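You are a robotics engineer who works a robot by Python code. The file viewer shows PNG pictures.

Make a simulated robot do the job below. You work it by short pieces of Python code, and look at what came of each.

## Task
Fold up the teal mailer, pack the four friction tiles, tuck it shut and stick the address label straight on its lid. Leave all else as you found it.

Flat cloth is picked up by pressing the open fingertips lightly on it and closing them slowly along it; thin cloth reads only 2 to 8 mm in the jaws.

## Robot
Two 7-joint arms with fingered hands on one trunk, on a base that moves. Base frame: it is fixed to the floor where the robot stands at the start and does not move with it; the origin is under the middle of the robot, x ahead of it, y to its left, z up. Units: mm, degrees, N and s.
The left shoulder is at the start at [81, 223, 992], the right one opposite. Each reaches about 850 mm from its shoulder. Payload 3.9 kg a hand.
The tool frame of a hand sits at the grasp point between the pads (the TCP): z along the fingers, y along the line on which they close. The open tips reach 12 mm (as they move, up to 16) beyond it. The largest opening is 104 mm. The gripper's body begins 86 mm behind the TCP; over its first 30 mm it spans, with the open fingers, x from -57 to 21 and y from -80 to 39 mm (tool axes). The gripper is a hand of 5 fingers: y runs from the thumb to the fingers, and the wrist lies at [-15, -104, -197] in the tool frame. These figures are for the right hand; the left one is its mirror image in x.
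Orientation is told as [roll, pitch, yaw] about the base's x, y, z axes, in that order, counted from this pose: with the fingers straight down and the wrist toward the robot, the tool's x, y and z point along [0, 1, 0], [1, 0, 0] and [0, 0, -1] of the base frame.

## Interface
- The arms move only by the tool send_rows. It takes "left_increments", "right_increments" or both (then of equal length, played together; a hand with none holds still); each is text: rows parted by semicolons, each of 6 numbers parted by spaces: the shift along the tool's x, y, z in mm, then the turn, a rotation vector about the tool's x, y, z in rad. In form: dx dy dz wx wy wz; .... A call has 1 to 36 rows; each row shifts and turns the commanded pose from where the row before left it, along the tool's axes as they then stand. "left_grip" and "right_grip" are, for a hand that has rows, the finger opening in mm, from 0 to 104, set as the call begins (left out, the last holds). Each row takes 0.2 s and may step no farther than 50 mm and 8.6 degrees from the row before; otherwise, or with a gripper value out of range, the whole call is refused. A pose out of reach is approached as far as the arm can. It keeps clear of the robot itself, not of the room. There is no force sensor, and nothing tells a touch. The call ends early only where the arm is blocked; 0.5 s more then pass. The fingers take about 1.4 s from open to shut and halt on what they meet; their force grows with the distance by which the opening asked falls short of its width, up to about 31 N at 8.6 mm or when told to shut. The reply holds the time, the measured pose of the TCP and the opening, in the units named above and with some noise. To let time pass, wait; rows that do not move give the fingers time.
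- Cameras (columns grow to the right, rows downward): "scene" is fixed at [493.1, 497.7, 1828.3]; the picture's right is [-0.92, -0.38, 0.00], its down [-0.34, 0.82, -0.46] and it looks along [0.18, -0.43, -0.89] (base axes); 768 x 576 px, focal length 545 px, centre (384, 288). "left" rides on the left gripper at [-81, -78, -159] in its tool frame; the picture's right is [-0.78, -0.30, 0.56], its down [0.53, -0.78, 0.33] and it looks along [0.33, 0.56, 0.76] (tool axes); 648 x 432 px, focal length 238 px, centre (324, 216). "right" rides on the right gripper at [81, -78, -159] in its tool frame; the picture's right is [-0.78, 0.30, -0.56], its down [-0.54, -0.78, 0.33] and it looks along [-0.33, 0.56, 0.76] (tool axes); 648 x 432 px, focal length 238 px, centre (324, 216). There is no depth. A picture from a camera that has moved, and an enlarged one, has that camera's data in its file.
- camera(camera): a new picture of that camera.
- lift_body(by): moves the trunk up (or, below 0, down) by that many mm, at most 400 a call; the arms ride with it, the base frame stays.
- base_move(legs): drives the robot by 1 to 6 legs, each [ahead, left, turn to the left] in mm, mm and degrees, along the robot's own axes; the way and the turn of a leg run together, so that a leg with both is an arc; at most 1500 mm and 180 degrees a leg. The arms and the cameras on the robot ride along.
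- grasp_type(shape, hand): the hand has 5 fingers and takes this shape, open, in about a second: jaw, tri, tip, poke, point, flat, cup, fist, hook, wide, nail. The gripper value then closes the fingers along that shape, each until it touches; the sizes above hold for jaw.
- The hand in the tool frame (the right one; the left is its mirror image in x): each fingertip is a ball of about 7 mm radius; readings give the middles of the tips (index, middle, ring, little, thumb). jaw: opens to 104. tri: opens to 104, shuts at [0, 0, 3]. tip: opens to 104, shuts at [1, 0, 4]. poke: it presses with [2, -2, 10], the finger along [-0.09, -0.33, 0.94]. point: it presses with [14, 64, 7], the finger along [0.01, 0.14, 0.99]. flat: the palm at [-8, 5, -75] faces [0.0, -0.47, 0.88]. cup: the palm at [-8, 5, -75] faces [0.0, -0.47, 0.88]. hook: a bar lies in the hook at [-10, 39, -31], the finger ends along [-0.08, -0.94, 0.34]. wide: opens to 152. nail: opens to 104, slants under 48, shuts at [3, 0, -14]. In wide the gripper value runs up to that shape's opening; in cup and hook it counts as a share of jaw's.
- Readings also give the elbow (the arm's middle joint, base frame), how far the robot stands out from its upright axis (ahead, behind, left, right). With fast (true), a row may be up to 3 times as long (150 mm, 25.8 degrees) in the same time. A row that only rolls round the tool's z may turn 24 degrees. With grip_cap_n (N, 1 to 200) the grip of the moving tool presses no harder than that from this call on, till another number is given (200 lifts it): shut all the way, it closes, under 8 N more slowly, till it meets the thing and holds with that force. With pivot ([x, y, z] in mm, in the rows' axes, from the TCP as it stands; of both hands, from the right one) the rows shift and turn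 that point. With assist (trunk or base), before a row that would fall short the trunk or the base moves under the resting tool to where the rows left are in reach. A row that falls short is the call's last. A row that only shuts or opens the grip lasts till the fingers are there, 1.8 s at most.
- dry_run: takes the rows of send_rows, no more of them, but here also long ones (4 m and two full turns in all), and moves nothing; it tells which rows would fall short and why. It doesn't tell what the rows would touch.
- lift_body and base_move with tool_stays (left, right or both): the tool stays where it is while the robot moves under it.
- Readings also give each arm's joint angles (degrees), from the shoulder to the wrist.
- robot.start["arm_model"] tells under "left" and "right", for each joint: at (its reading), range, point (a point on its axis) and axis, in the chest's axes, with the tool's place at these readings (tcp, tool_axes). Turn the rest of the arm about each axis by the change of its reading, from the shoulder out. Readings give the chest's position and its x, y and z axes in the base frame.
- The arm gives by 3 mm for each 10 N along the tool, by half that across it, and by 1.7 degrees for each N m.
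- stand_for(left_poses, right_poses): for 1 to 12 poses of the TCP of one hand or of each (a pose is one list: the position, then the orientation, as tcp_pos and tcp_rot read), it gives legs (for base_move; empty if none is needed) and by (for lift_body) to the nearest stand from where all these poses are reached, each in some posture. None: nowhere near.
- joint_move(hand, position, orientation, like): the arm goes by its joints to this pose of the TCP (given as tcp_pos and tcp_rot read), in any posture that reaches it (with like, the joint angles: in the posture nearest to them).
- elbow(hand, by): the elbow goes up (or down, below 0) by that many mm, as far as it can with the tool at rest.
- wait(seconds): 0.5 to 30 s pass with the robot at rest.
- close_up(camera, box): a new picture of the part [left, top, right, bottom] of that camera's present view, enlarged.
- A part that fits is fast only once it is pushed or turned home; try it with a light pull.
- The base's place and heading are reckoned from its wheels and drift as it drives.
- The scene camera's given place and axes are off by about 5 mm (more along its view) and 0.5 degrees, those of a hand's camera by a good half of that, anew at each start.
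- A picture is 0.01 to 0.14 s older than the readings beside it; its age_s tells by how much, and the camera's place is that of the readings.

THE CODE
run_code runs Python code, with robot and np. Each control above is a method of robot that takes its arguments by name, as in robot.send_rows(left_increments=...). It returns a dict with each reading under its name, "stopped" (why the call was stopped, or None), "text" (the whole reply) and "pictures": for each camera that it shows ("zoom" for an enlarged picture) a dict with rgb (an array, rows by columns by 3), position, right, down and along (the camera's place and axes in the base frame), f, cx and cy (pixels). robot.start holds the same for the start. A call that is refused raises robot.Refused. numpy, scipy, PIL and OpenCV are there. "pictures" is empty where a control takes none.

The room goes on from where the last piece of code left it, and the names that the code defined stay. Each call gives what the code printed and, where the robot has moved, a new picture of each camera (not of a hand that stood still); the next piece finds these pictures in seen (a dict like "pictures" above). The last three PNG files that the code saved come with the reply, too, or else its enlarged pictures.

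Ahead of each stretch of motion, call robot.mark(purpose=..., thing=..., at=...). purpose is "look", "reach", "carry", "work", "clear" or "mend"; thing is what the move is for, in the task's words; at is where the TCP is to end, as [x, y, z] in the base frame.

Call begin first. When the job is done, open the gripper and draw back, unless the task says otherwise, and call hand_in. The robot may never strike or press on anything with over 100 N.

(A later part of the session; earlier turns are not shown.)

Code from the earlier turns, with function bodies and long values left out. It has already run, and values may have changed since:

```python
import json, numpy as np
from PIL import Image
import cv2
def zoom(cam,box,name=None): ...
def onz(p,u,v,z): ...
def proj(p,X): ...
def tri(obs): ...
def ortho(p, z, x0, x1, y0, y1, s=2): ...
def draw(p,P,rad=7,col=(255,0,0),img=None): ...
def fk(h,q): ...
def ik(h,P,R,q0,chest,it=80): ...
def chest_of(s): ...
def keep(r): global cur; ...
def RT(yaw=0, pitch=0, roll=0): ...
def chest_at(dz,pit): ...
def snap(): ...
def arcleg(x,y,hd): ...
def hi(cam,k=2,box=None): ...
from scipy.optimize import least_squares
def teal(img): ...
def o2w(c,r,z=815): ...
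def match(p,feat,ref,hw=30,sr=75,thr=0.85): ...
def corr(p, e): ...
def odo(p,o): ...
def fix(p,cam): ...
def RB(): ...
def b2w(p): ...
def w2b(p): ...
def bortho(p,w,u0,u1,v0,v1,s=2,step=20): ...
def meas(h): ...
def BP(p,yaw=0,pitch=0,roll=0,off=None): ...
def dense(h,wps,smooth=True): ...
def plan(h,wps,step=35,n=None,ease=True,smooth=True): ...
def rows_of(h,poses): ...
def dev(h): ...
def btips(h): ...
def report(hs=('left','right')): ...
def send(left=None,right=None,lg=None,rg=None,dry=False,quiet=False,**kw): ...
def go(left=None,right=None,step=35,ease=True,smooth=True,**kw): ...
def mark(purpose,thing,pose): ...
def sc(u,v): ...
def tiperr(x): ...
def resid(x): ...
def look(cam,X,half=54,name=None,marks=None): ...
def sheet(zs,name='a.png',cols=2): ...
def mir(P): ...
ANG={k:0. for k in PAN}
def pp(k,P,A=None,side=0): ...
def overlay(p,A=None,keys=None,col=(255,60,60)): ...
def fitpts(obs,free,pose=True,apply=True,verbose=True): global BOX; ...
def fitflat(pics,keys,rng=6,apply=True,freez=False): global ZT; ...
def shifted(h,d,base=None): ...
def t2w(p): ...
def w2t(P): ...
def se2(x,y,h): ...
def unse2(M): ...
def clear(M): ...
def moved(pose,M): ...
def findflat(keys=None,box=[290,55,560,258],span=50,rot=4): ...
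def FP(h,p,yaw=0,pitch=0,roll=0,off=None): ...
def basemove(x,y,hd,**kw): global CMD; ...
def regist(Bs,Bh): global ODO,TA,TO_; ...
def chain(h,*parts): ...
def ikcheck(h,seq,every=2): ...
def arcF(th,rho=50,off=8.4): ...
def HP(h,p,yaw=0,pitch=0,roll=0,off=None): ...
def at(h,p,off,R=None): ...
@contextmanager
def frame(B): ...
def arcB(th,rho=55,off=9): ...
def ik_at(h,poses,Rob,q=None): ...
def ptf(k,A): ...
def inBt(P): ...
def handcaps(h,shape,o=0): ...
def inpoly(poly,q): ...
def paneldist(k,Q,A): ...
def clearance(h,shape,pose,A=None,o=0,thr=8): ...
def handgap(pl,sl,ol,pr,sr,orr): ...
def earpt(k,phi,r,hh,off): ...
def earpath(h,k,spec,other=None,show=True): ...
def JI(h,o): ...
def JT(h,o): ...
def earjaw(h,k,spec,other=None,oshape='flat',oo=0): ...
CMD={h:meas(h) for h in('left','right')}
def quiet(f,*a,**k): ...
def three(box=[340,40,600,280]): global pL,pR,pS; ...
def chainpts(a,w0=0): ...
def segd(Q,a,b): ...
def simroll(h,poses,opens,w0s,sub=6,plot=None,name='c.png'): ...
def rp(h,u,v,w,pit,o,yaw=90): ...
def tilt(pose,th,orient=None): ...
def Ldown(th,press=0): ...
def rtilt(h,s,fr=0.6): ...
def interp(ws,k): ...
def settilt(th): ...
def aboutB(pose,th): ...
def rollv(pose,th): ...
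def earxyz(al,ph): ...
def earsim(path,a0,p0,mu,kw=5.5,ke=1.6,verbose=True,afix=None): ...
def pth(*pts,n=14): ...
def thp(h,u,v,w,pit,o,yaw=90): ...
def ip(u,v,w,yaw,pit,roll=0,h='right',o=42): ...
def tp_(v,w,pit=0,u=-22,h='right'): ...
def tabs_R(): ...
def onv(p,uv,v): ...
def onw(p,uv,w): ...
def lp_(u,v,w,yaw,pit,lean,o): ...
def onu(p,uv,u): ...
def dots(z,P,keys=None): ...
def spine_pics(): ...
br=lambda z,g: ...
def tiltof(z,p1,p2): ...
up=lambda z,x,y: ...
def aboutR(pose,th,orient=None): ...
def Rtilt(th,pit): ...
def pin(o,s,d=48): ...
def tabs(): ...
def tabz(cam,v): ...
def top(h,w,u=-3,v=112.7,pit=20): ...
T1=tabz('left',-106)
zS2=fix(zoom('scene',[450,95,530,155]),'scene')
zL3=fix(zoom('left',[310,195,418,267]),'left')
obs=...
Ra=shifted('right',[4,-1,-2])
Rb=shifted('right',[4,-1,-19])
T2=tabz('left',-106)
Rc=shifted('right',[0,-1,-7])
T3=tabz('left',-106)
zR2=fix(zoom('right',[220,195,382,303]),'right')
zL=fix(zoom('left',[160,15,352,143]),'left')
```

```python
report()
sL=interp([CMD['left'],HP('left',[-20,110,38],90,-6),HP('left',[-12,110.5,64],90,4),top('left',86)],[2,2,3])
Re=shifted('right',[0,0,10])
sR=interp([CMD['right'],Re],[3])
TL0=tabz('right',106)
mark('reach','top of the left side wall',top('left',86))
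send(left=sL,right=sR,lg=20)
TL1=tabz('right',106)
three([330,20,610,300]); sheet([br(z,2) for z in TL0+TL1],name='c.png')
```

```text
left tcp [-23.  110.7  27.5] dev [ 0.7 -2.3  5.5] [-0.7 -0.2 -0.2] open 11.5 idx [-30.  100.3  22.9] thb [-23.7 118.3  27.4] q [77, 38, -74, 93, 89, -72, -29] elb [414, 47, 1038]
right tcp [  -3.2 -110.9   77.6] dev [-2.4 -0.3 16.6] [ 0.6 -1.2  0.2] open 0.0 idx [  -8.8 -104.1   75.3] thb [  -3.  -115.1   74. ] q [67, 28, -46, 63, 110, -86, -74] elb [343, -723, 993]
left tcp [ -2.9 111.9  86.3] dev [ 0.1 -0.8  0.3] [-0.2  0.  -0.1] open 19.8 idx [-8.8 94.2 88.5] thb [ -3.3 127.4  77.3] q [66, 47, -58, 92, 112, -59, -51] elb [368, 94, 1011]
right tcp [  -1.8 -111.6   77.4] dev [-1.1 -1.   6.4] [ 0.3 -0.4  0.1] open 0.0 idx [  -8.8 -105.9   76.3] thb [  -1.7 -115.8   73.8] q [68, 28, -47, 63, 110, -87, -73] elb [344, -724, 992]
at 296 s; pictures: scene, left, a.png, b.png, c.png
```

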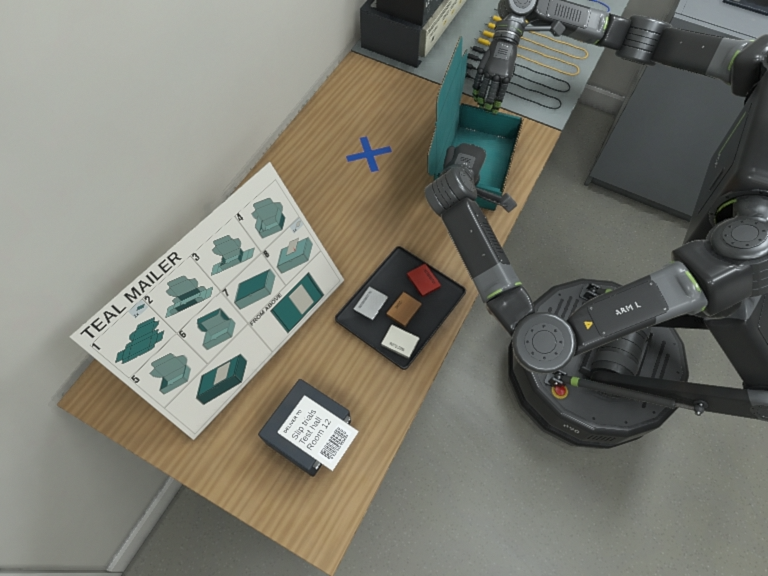

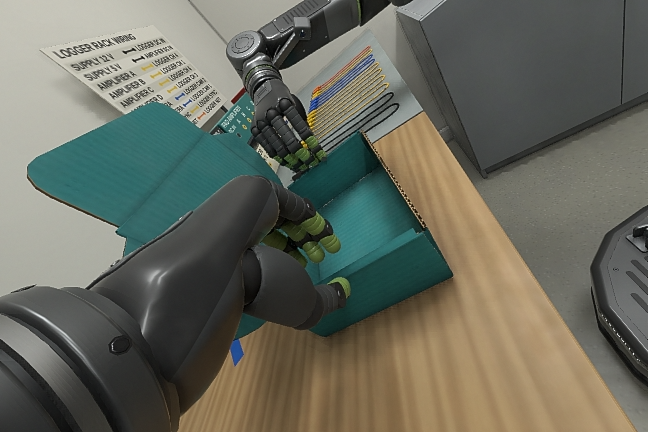

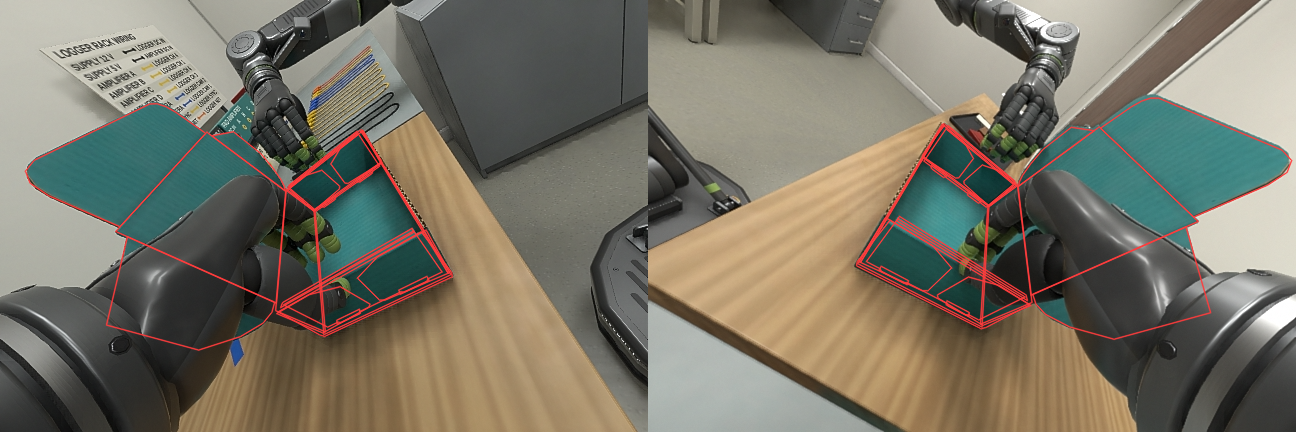

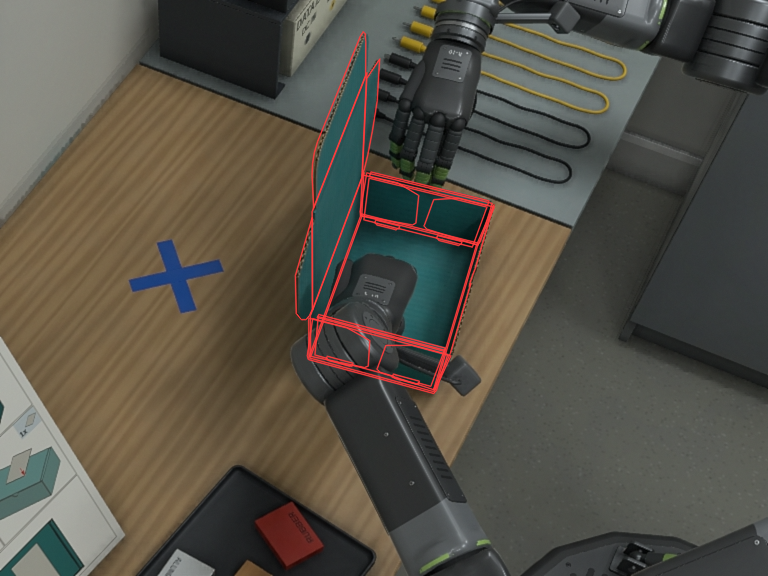

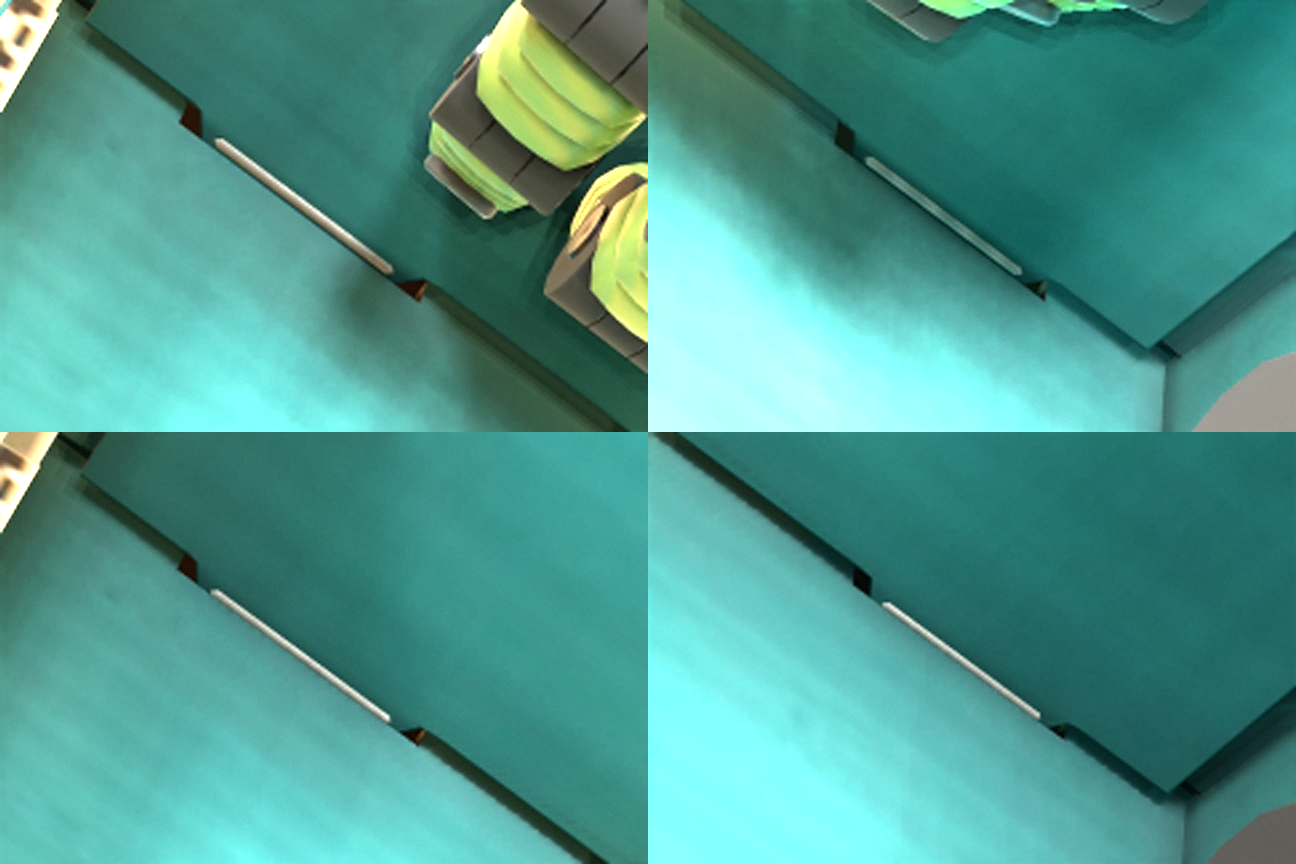

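```python
La=shifted('left',[0,0.5,-2]); Lb=shifted('left',[0,1.5,-22])
mark('work','top of the left side wall',Lb)
send(left=interp([CMD['left'],La,Lb],[2,5]),lg=0)
print(btips('left'))
TL2=tabz('right',106); sheet([br(z,2) for z in TL1+TL2],name='c.png')
zL=fix(zoom('left',[290,195,470,315]),'left'); zR=fix(zoom('right',[280,110,400,190]),'right'); sheet([zL,zR])
```

```text
left tcp [ -3.9 112.7  77.7] dev [-0.9 -1.5 13.7] [-1.1 -0.9  0.1] open 0.0 idx [ -9.7 106.7  75.7] thb [ -3.1 111.5  78. ] q [64, 47, -57, 92, 112, -58, -53] elb [368, 94, 1002]
[[ -9.7 106.7  75.7]
 [  5.  109.3  77.3]
 [ 24.  108.7  79.7]
 [ 39.5 110.8  92.1]
 [ -3.1 111.5  78. ]]
at 299 s; pictures: scene, left, c.png, a.png
```

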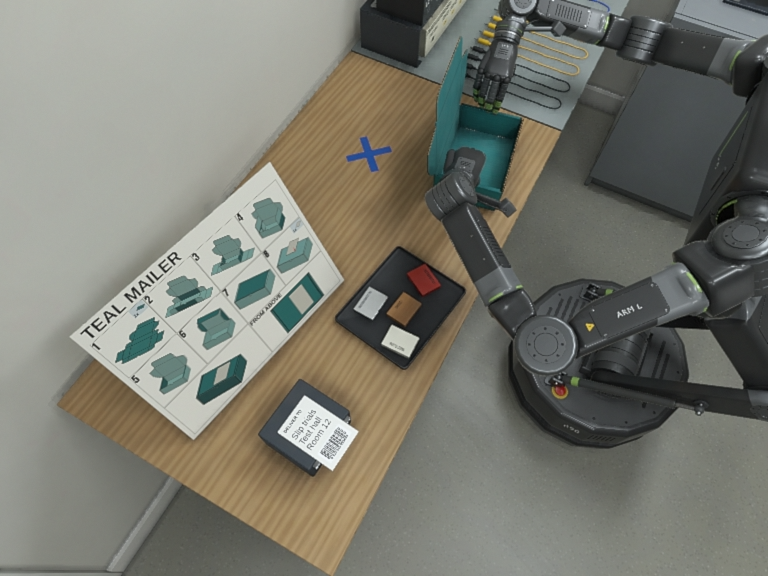

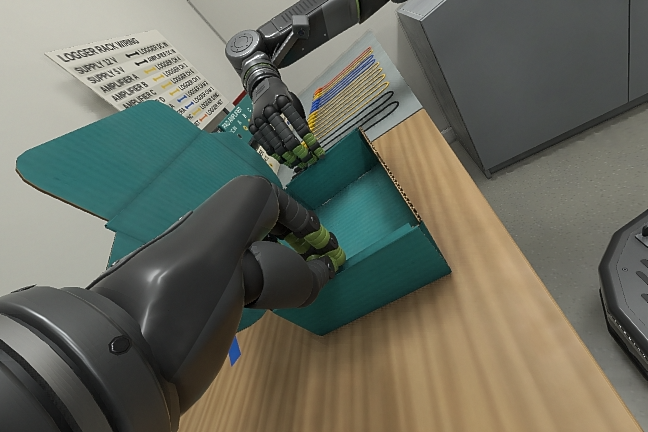

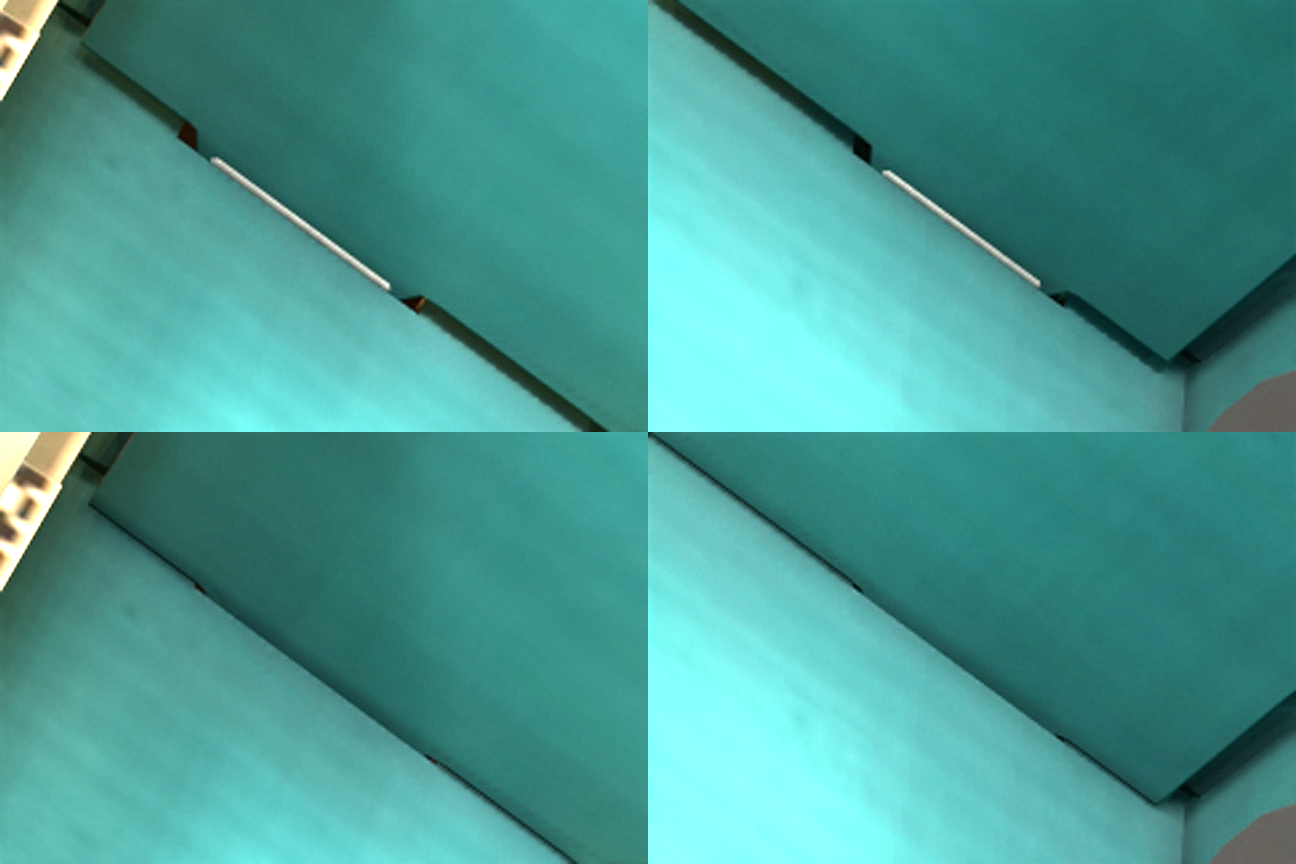

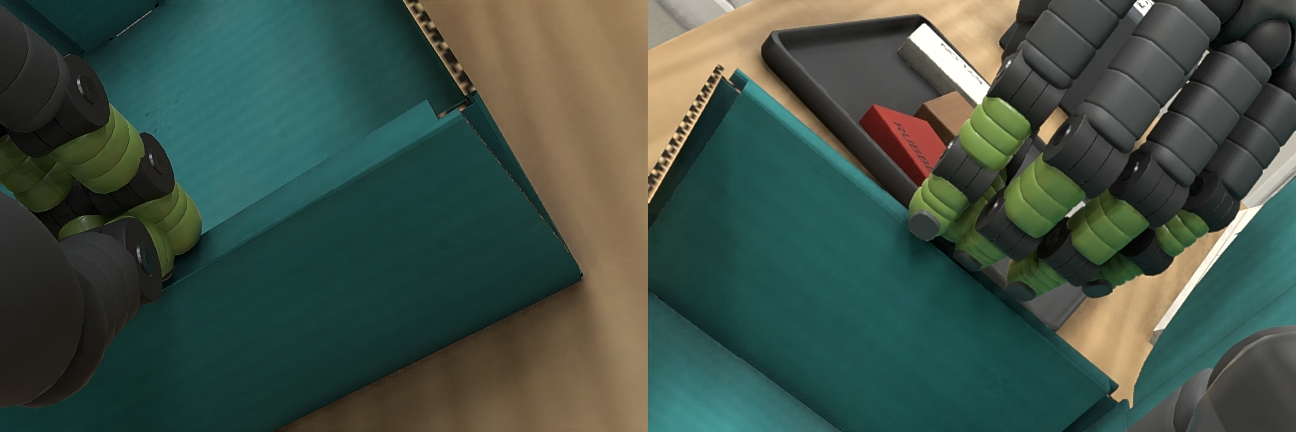

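```python
Ru=shifted('right',[0,-1,12]); Rp=shifted('right',[0,-2,-8])
Le=shifted('left',[0,0,8])
mark('work','top of the right side wall',Rp)
send(right=interp([CMD['right'],Ru],[2])+[Ru],left=interp([CMD['left'],Le],[3]))
print(btips('right'))
send(right=interp([CMD['right'],Rp],[5]))
print(btips('right'))
tabs()
```

```text
left tcp [ -3.8 113.1  78.1] dev [-0.8 -1.1  6.1] [-0.8 -0.4 -0.1] open 0.0 idx [ -9.7 107.2  76.2] thb [ -3.  111.9  78.3] q [64, 47, -57, 92, 112, -59, -53] elb [368, 93, 1006]
right tcp [  -2.5 -114.    83. ] dev [-1.7 -2.4  0. ] [-0.1 -0.1  0. ] open 0.0 idx [  -8.6 -108.9   81.3] thb [  -1.7 -117.8   80.9] q [68, 28, -46, 63, 110, -88, -72] elb [344, -724, 995]
[[  -8.6 -108.9   81.3]
 [   8.3 -109.5   81.2]
 [  26.  -111.9   83.9]
 [  39.1 -113.8   96.2]
 [  -1.7 -117.8   80.9]]
right tcp [  -2.9 -115.1   77.7] dev [-2.2 -2.4 14.7] [ 0.8 -1.1  0.1] open 0.0 idx [  -9. -110.   76.] thb [  -2.6 -118.7   74.9] q [68, 28, -48, 63, 111, -86, -74] elb [343, -725, 995]
[[  -9.  -110.    76. ]
 [   8.3 -111.1   77.2]
 [  25.3 -111.4   79.8]
 [  38.6 -113.8   91. ]
 [  -2.6 -118.7   74.9]]
at 302 s; pictures: scene, a.png
```

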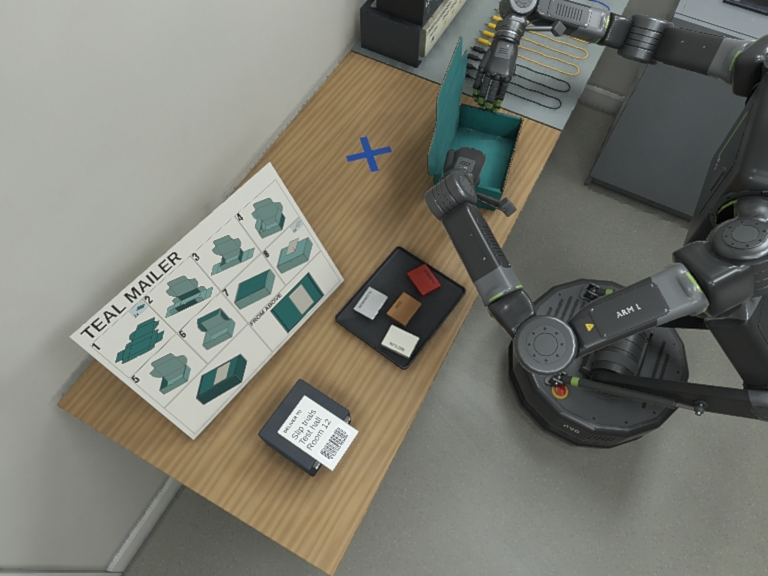

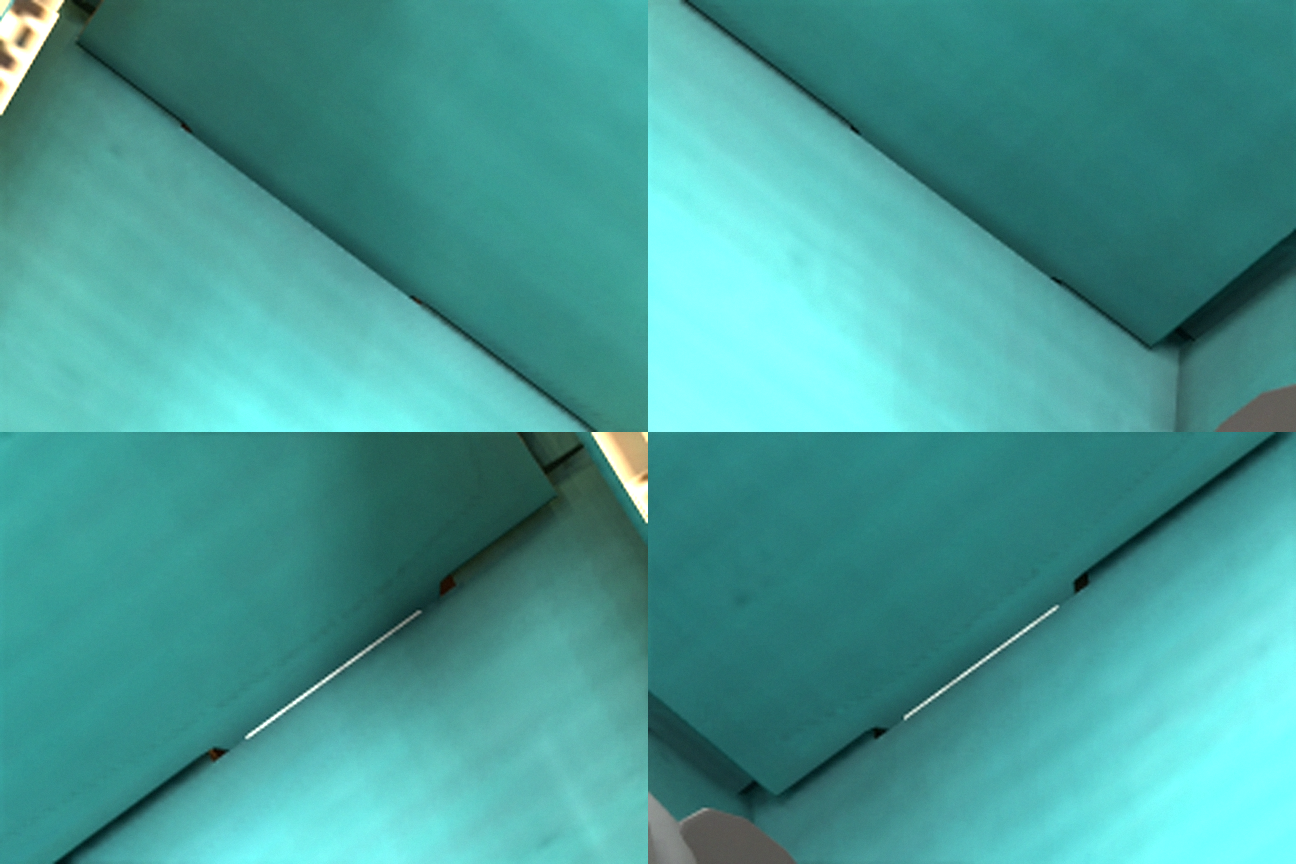

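```python
zR2=fix(zoom('right',[200,195,362,303]),'right'); zS2=fix(zoom('scene',[450,85,530,145]),'scene'); zL=fix(zoom('left',[270,115,390,195]),'left'); zR3=fix(zoom('right',[275,215,365,275]),'right')
ANG.update(oL=90,sL=90,iL=90,oR=90,sR=88,iR=92)
sheet([zR2['rgb'],overlay(zR2,keys=['oR','sR','F']),zL['rgb'],zR3['rgb']]); Image.fromarray(overlay(zS2,keys=['oR','sR','iR','F','B'])).save('b.png')
```

```text
at 302 s; pictures: a.png, b.png
```

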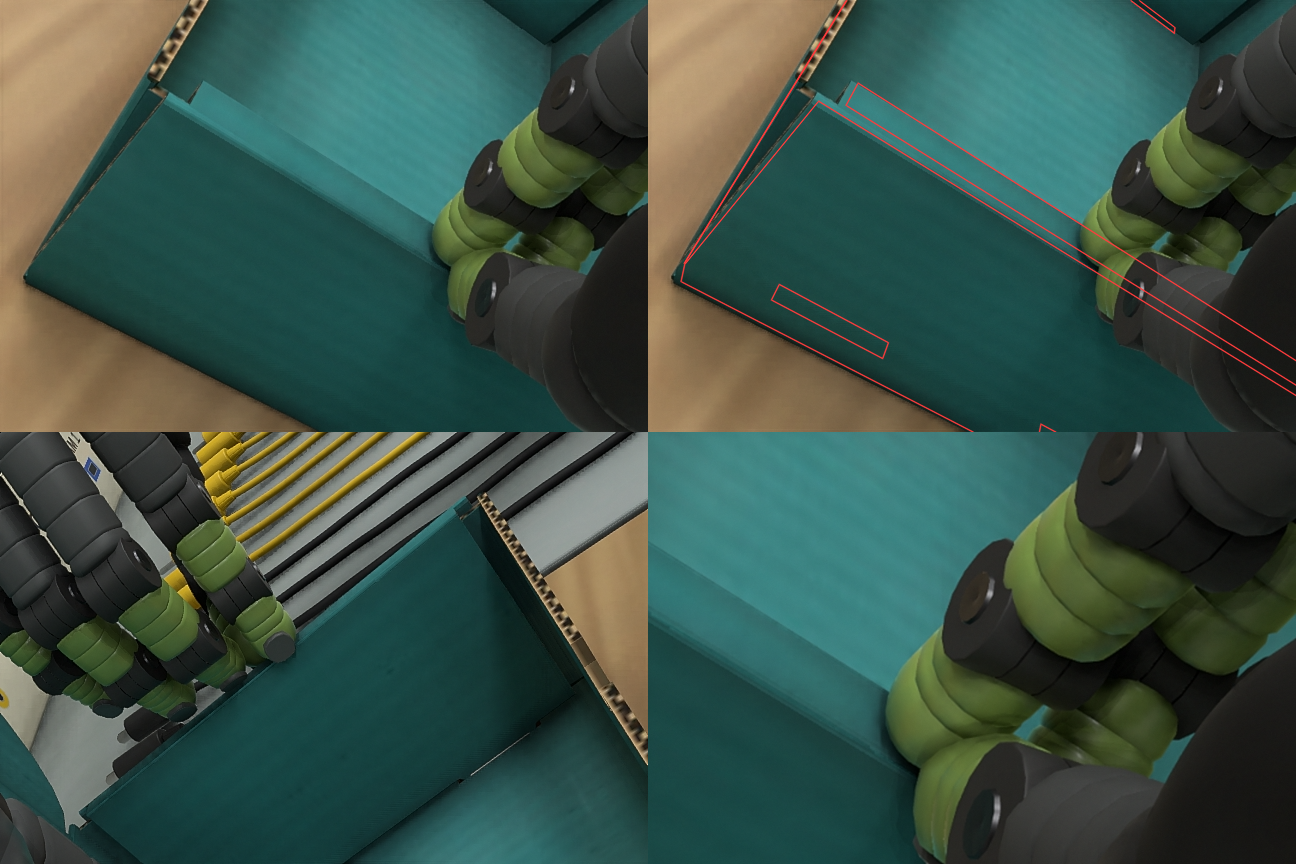

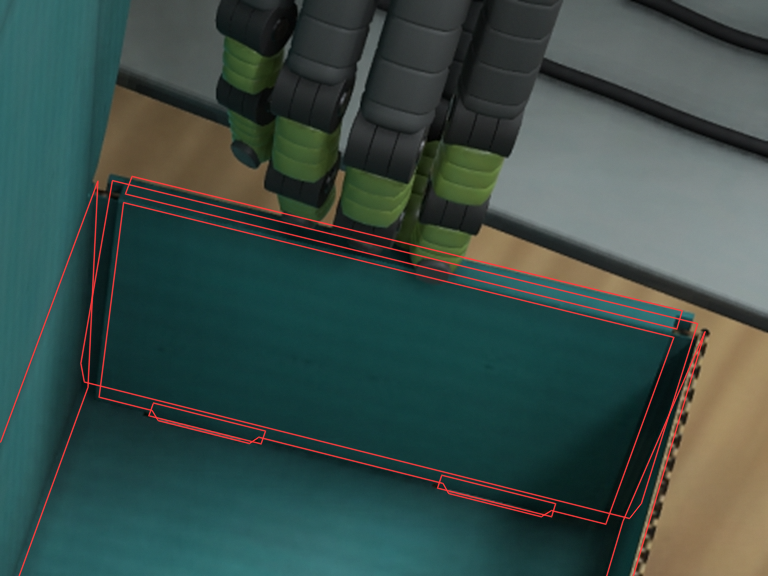

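```python
c=w2b(CMD['right'][0]); print(c)
Ru=shifted('right',[0,-118-c[1],82-c[2]])
send(right=interp([CMD['right'],shifted('right',[0,0,15]),Ru],[2,2]),rg=12)
print(btips('right'))
```

```text
[  -0.762546   -112.61509089   62.99934525]
right tcp [  -3.3 -120.    81.6] dev [-2.6 -2.  -0.4] [-0.1 -0.1  0.2] open 14.3 idx [ -10.2 -105.7   82.3] thb [  -3.2 -132.9   75.2] q [69, 29, -48, 63, 111, -87, -73] elb [343, -725, 1000]
[[ -10.2 -105.7   82.3]
 [   7.4 -107.1   82.2]
 [  24.4 -106.4   86.8]
 [  38.8 -108.9   98.4]
 [  -3.2 -132.9   75.2]]
at 304 s; pictures: scene, right
```

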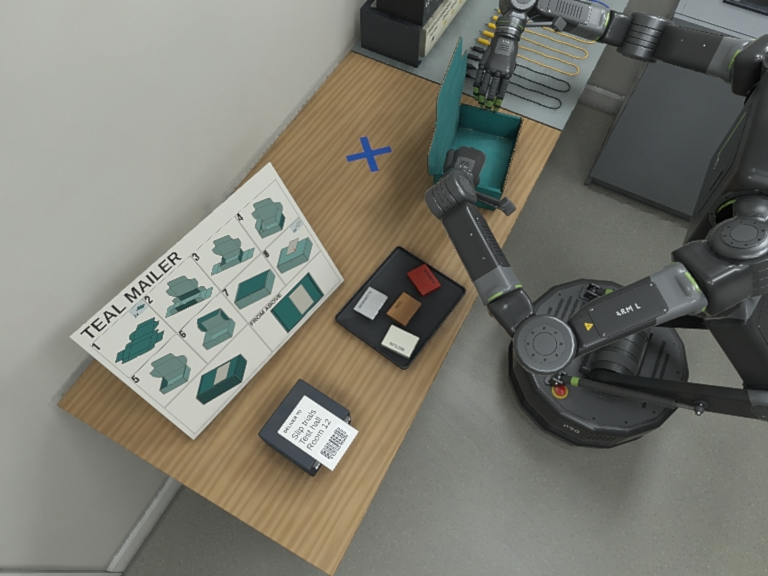

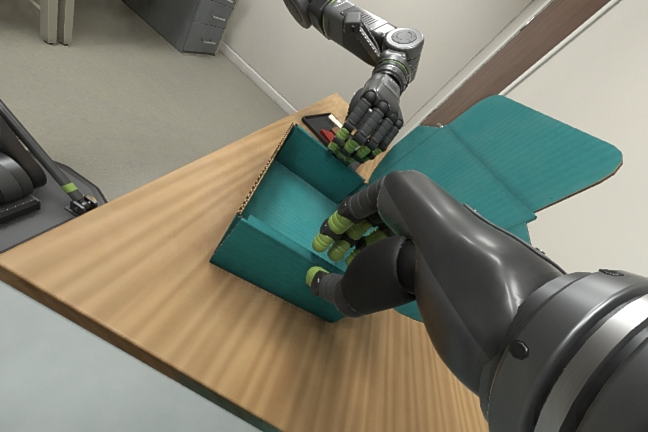

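```python
Rp=shifted('right',[0,-0.8,-21])
send(right=interp([CMD['right'],Rp],[6]))
print(btips('right'))
tabs()
```

```text
right tcp [  -0.6 -118.8   73.2] dev [ 0.2 -0.  12.2] [ 0.8 -0.8  0.4] open 15.0 idx [  -7.4 -104.5   74.1] thb [  -0.3 -131.6   66.6] q [67, 28, -47, 62, 111, -87, -75] elb [341, -725, 991]
[[  -7.4 -104.5   74.1]
 [  10.6 -104.4   75.3]
 [  27.1 -105.2   79. ]
 [  41.4 -107.9   90.7]
 [  -0.3 -131.6   66.6]]
at 305 s; pictures: scene, right, a.png
```

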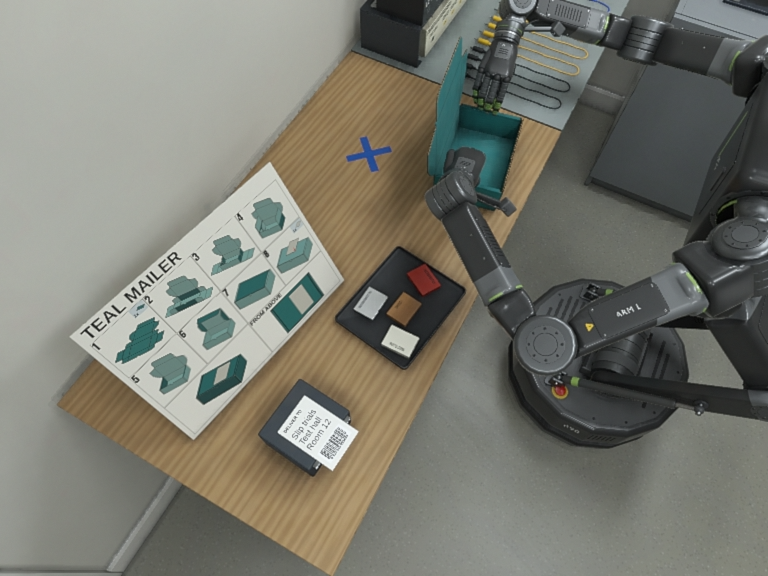

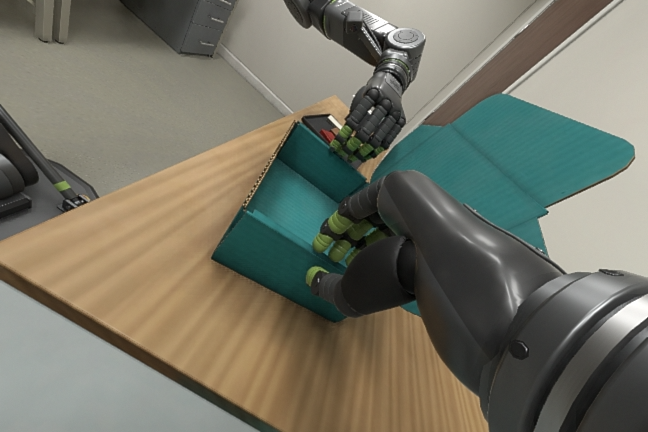

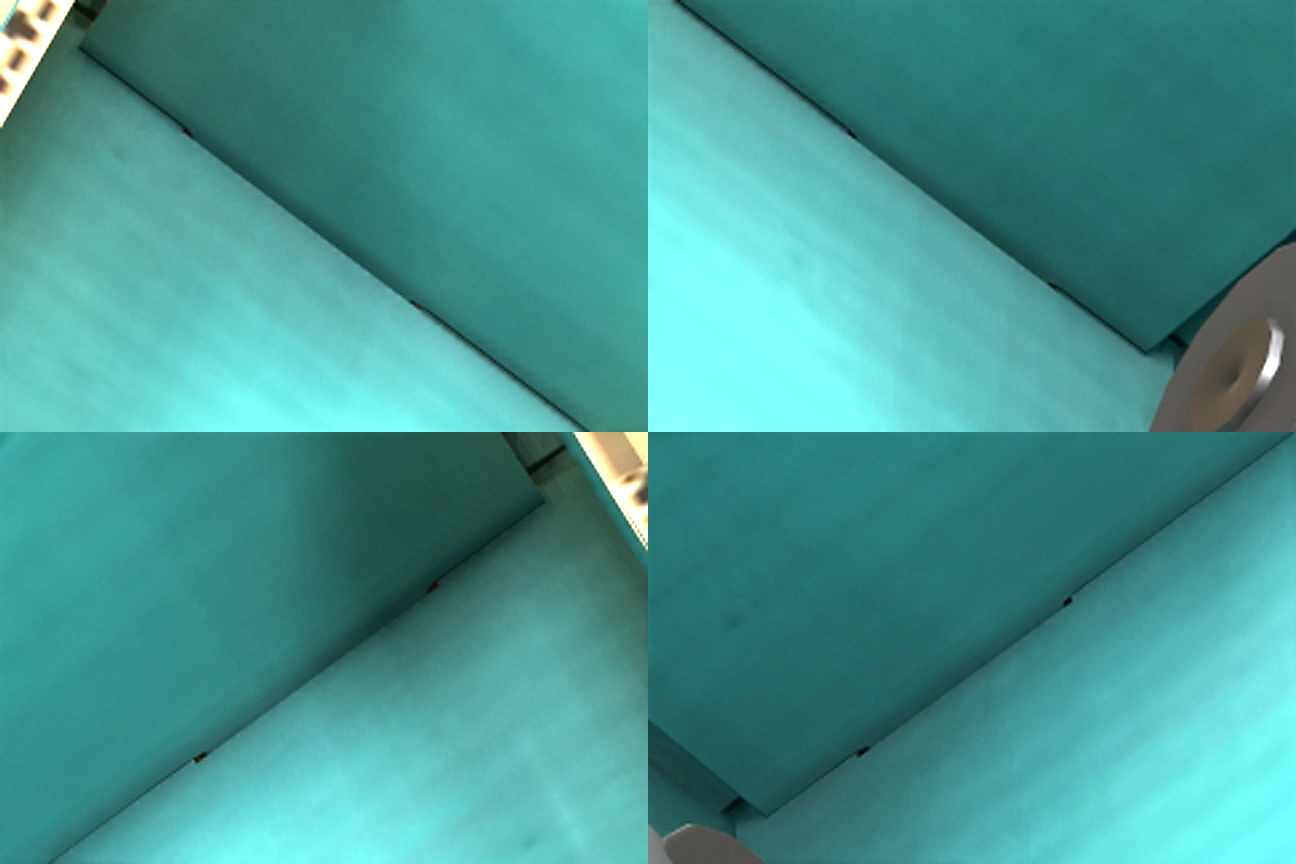

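```python
zT=fix(zoom('scene',[325,240,481,357]),'scene'); zT2=fix(zoom('scene',[345,255,473,351]),'scene'); zT3=fix(zoom('scene',[340,262,468,358]),'scene')
zT=fix(zoom('scene',[330,240,506,372]),'scene')
zA=fix(zoom('scene',[385,255,461,312]),'scene'); zB=fix(zoom('scene',[348,280,452,358]),'scene')
Image.fromarray(zT['rgb']).save('a.png'); Image.fromarray(zT3['rgb']).save('b.png')
zRt=fix(zoom('right',[290,100,380,160]),'right'); Image.fromarray(zRt['rgb']).save('c.png')
```

```text
at 305 s; pictures: a.png, b.png, c.png
```

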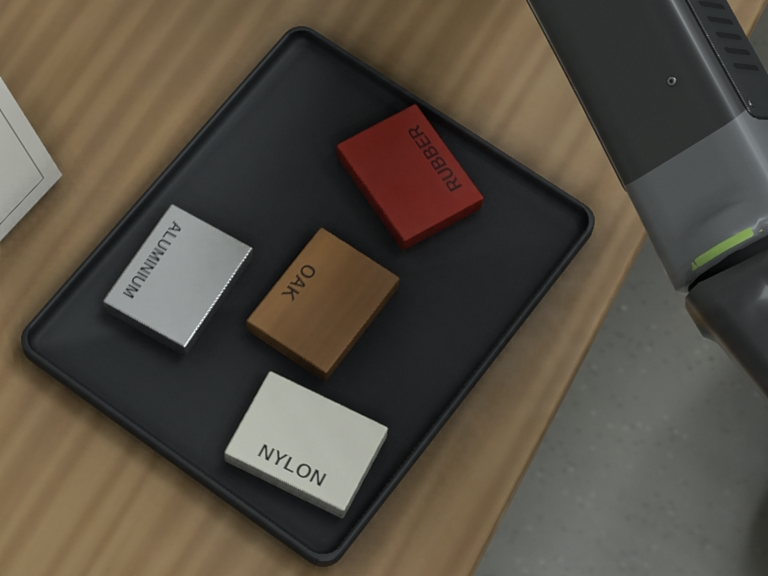

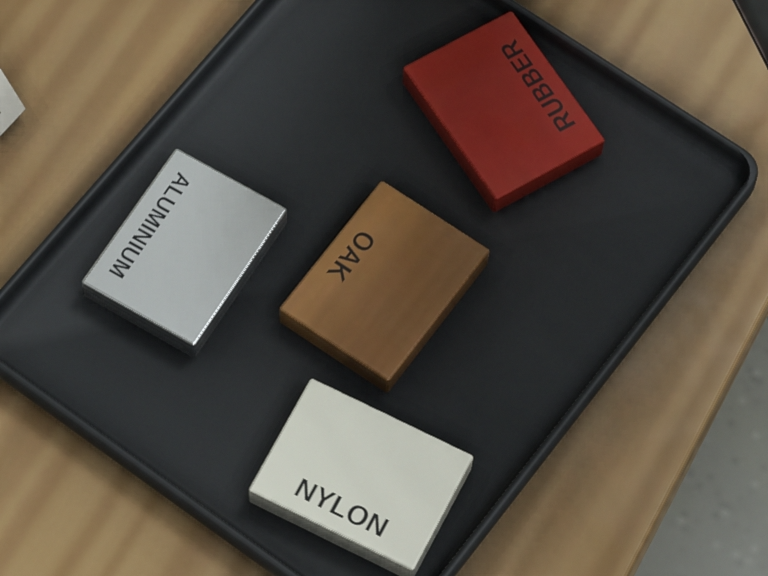

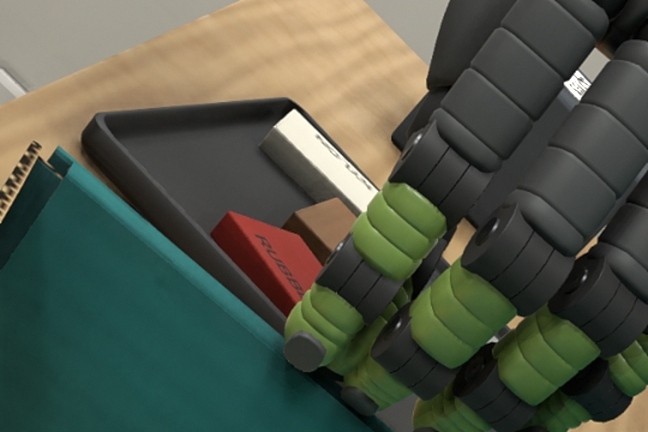

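```python
TP={'rubber':[(513,12),(604,141),(498,198),(403,68)],'oak':[(384,181),(489,251),(388,378),(279,311)],'alu':[(178,149),(287,210),(194,344),(82,282)],'nylon':[(311,379),(473,457),(415,571),(249,491)]}
print('rubber B',tri([(zT3,604,141),(zRt,230,212)]),'bot',tri([(zT3,601,153),(zRt,211,234)]))
print('nylon B',tri([(zT3,473,457),(zRt,273,130)]),'C',tri([(zT3,415,571),(zRt,293,110)]))
print('oak B',tri([(zT3,489,251),(zRt,296,212)]),'C',tri([(zT3,388,378),(zRt,337,199)]))
def vlen(p,a,b,z):
    X=onz(p,*a,z); s=least_squares(lambda t:proj(p,X-[0,0,t[0]])-b,[10]); return s.x.round(1),s.fun.round(1)
print(vlen(zRt,(230,212),(211,234),838),vlen(zRt,(273,130),(260,147),838),vlen(zT3,(498,198),(497,211),838),vlen(zT3,(388,378),(388,391),838),vlen(zT3,(82,282),(84,294),838),vlen(zT3,(249,491),(251,502),838))
for zt in (834,838):
  for k,c in TP.items():
    P=np.array([onz(zT3,*q,zt) for q in c]); d=np.roll(P,-1,0)-P
    print(zt,k,P.mean(0).round(1),np.linalg.norm(d,axis=1).round(1),np.degrees(np.arctan2(d[:,1],d[:,0])).round(1))
```

```text
rubber B (array([574.3, -39.3, 835.6]), array([0.5, 0.5])) bot (array([574.3, -39.8, 825.7]), array([0.7, 0.7]))
nylon B (array([575.3,  86.7, 834.7]), array([0.5, 0.5])) C (array([578.9, 131. , 835.5]), array([0.4, 0.4]))
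oak B (array([596.2,  15.2, 836. ]), array([0.5, 0.5])) C (array([610.8,  71.4, 835.7]), array([0.7, 0.7]))
(array([9.9]), array([0.5, 0.4])) (array([8.3]), array([-0.6, -0.5])) (array([9.7]), array([-1. , -0.1])) (array([10.6]), array([-1.2, -0.1])) (array([9.5]), array([-0.8,  0.1])) (array([9.6]), array([-2., -0.]))
834 rubber [611.6 -40.9 834. ] [59.  43.2 59.5 45.1] [ 142.    52.8  -36.1 -127.9]
834 oak [625.5  37.3 834. ] [43.8 58.4 43.4 60.7] [ 165.    75.3  -12.  -104.2]
834 alu [692.5  50.9 834. ] [43.9 58.8 44.1 59.6] [ 170.1   80.2   -8.9 -100. ]
834 nylon [607.4 105.6 834. ] [59.6 44.2 60.  44.6] [174.4  85.4  -5.1 -95.1]
838 rubber [611.1 -38.7 838. ] [58.7 43.  59.2 44.9] [ 142.    52.8  -36.1 -127.9]
838 oak [625.   39.1 838. ] [43.7 58.1 43.3 60.4] [ 165.    75.3  -12.  -104.2]
838 alu [691.7  52.7 838. ] [43.8 58.6 43.9 59.3] [ 170.1   80.2   -8.9 -100. ]
838 nylon [607.  107.1 838. ] [59.3 44.  59.7 44.5] [174.4  85.4  -5.1 -95.1]
at 305 s; pictures: none, as the robot has not moved
```

```python
zT=fix(zoom('scene',[330,240,506,372]),'scene')
hS=fix(hi('scene',6,[325,240,480,375]),'scene')
im=ortho(hS,835.5,510,780,-120,170,4)
im=np.clip(255*(im/255.)**0.6,0,255).astype(np.uint8).copy()
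for x in range(520,780,20): cv2.line(im,(0,(780-x)*4),(12,(780-x)*4),(255,255,0)); cv2.putText(im,str(x),(14,(780-x)*4+4),0,.4,(255,255,0))
for y in range(-100,170,20): cv2.line(im,((170-y)*4,0),((170-y)*4,12),(255,255,0)); cv2.putText(im,str(y),((170-y)*4-10,24),0,.4,(255,255,0))
Image.fromarray(im).save('a.png'); print(im.shape)
print('rim corner',tri([(zT,588,215),(zRt,93,120)]))
```

```text
(1080, 1160, 3)
rim corner (array([523.5, -52.1, 831.6]), array([2.8, 2.8]))
at 305 s; pictures: a.png
```

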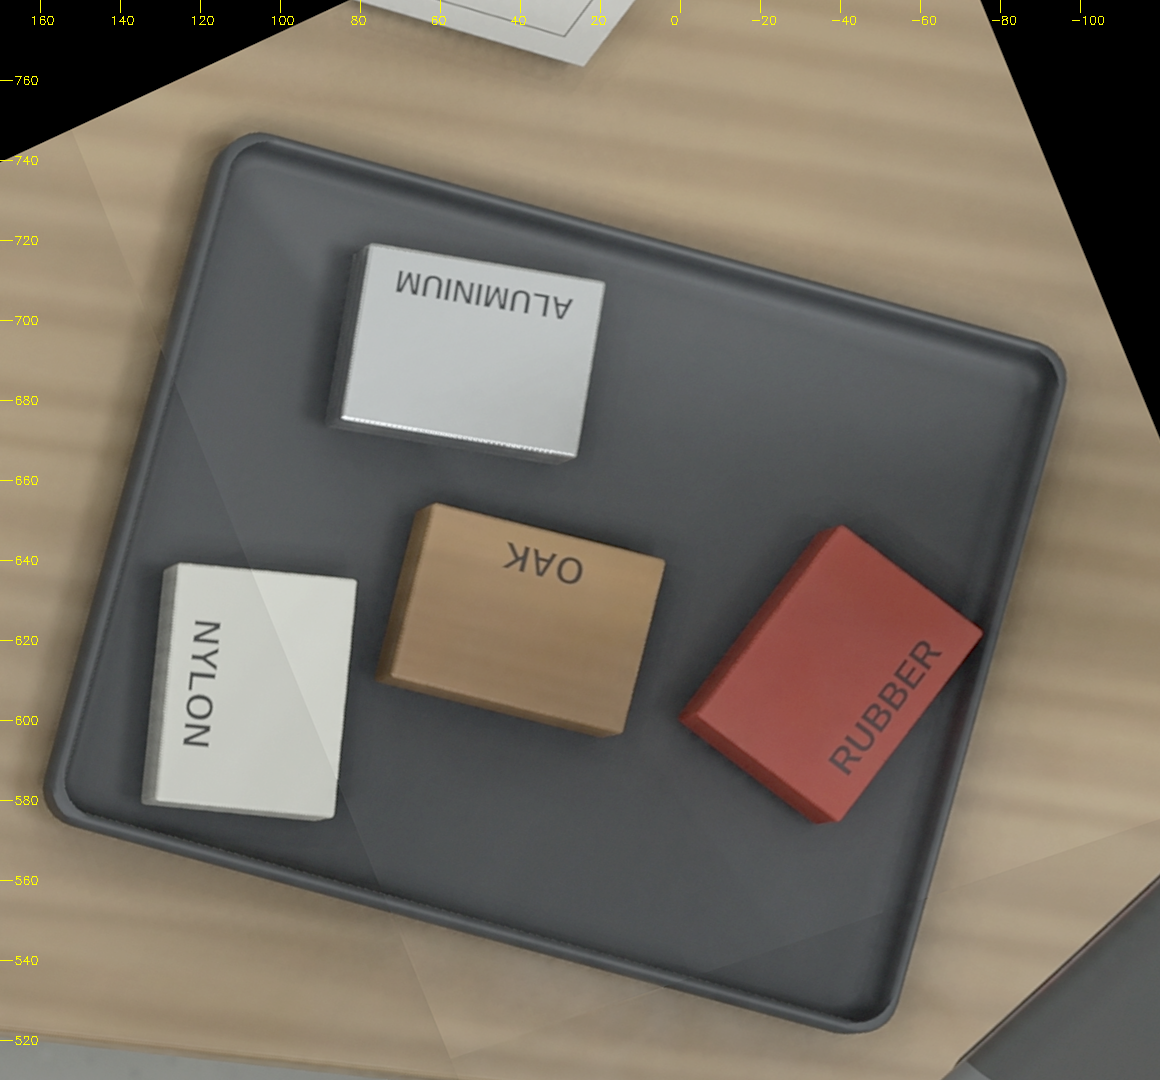

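```python
ANG.update(oR=90,sR=92,iR=88,oL=90,sL=92,iL=88,eFR=90,eBR=90)
def HS(h,u,v,w,psi=0,lean=68,pit=0,off=None): return HP(h,[u,-v if h=='right' else v,w],-psi,pit,lean,off=off)
def WP(p,hd,pit=0,off=None):
    R=RT(hd,pit,0); P=np.array(p,float)
    return (P if off is None else P-R@np.asarray(off,float)),R
TILE={}
for k,c in TP.items():
    P=np.array([onz(zT3,*q,835.5) for q in c]); TILE[k]=P.mean(0)
print(TILE)
Rpark=HS('right',82,200,165)
sR=plan('right',[HP('right',[0,-122,95],90,22),HP('right',[30,-175,140],55,20,30),Rpark],step=30)
Lpre=WP([*TILE['rubber'][:2],835.5+48],-37)
sL=plan('left',[HP('left',[-4,118,100],90,19),HP('left',[5,240,108],65,8),Lpre],step=30)
print(len(sL),len(sR))
for p in sR: print(clearance('right','jaw',p,ANG,40,10),end=' ')
print()
for p in sL: print(clearance('left','jaw',p,ANG,66,10),end=' ')
print(); ikcheck('right',sR,4); ikcheck('left',sL,4)
r=send(left=sL,right=sR,dry=True)
```

```text
{'rubber': array([611.42113372, -40.05021414, 835.5       ]), 'oak': array([625.3452656 ,  37.96735379, 835.5       ]), 'alu': array([692.23328666,  51.57571574, 835.5       ]), 'nylon': array([607.24408807, 106.16850925, 835.5       ])}
12 22
[] [] [] [] [] ['dR:lit 9'] ['dR:lit 3'] ['dR:lit 1'] ['dR:lit 6'] ['dR:ring 9'] [] [] [] [] [] [] [] [] [] [] [] [] 
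[] [] [] [] [] [] [] [] [] [] [] [] 
0 [69, 28, -47, 60, 111, -88, -74] 0 0 [344, -723, 999]
4 [70, 29, -44, 60, 112, -87, -60] 0 0 [342, -731, 1007]
8 [71, 30, -40, 56, 110, -85, -43] 0 0 [339, -738, 1012]
12 [69, 31, -35, 54, 108, -81, -24] 0 0 [335, -740, 1005]
16 [65, 31, -28, 55, 105, -75, -6] 0 0 [326, -740, 988]
20 [61, 30, -23, 59, 100, -69, 11] 0 0 [317, -738, 970]
21 [59, 29, -20, 60, 97, -68, 16] 0 0 [316, -734, 964]
0 [63, 45, -51, 92, 108, -64, -49] 0 0 [369, 84, 998]
4 [63, 56, -50, 101, 99, -62, -31] 0 0 [332, 134, 1025]
8 [62, 68, -51, 104, 90, -61, -14] 0 0 [285, 172, 1052]
11 [59, 71, -52, 101, 83, -59, -5] 0 0 [272, 179, 1054]
every row is in reach
left fingertips at the last pose, as now bent (base frame): [[612.0, -47.0, 879.0], [620.0, -33.0, 880.0], [631.0, -19.0, 883.0], [642.0, -9.0, 895.0], [614.0, -40.0, 883.0]]
right fingertips at the last pose, as now bent (base frame): [[710.0, -570.0, 990.0], [711.0, -577.0, 975.0], [713.0, -586.0, 960.0], [716.0, -602.0, 952.0], [684.0, -575.0, 986.0]]
at 305 s; pictures: scene
```

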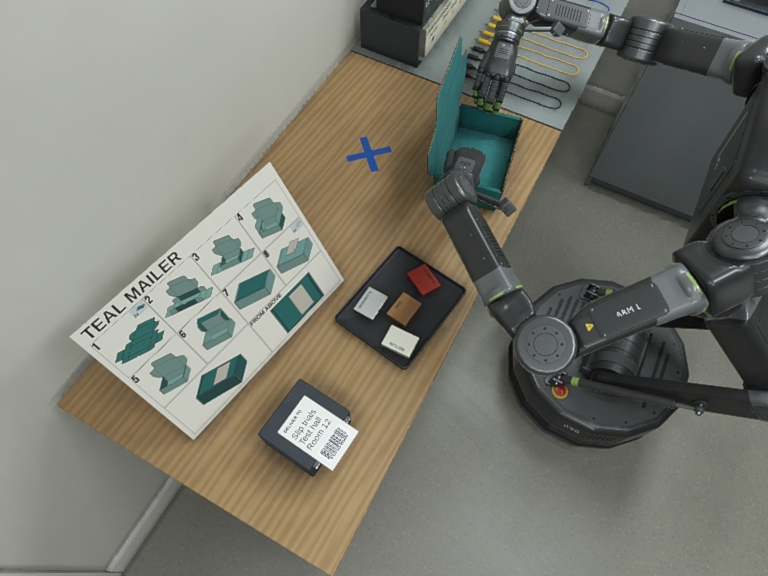

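```python
sR=plan('right',[HP('right',[-2,-124,96],90,22),HP('right',[12,-195,135],60,20,25),Rpark],n=20)
sL=plan('left',[HP('left',[-4,118,100],90,19),HP('left',[5,240,108],65,8),Lpre],n=15)
print([clearance('right','jaw',p,ANG,16,10) for p in sR])
mark('reach','rubber friction tile',Lpre)
r=send(left=sL,right=sR)
r=keep(robot.grasp_type(shape='tri',hand='left')); print(r['text'][:1500])
three([330,20,610,300])
```

```text
[[], [], [], [], [], [], [], [], [], [], [], [], [], [], [], [], [], [], [], []]
left tcp [ 26.5 339.6  61.8] dev [-0.5  0.7 -0.7] [-0.2 -0.1 -0.2] open 0.0 idx [ 26.3 331.9  57.9] thb [ 27.9 339.4  61.6] q [67, 73, -62, 102, 86, -55, -5] elb [270, 182, 1072]
right tcp [  81.1 -201.9  163.6] dev [-0.9 -1.9 -1.4] [-0.1  0.2  0. ] open 13.7 idx [  94.9 -195.5  168.2] thb [  66.8 -200.4  163. ] q [66, 40, -45, 62, 119, -56, 12] elb [304, -776, 1001]
clock: 311.1
left_tcp_pos: [610.9, -39.5, 882.7]
left_tcp_rot: [-0.1, -0.2, -37.2]
left_opening: 98.3
left_shape: tri
left_fingertips: [[-8.7, 55.0, 4.0], [9.6, 56.9, 3.8], [24.8, -8.5, -52.5], [35.6, -9.8, -57.9], [-0.1, -52.3, 4.3]]
left_joint angles: [66.8, 73.3, -62.4, 102.3, 85.7, -54.9, -5.3]
left_elbow: [270.3, 182.2, 1071.8]
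right_tcp_pos: [697.9, -576.2, 985.2]
right_tcp_rot: [67.9, 0.0, 3.5]
right_opening: 13.7
right_shape: jaw
right_fingertips: [[6.7, 13.8, 4.2], [-11.4, 13.0, 4.3], [-27.9, 14.4, -0.3], [-42.3, 15.8, -12.1], [0.0, -14.3, 1.6]]
right_joint angles: [66.1, 39.7, -45.0, 61.9, 119.3, -56.5, 11.8]
right_elbow: [304.4, -775.9, 1001.0]
trunk travel left (down, up): [-235.0, 156.0]
robot x, y, heading: [75.4, -327.6, -6.0]
stands out: [700.0, 400.0, 602.0, 498.0]
chest position: [75.3, -329.4, 1119.5]
chest axes: [[0.9906, -0.1031, -0.0899], [0.1035, 0.9946, -0.0005], [0.0894, -0.0088, 0.996]]
at 311 s; pictures: scene, right, left, a.png, b.png
```

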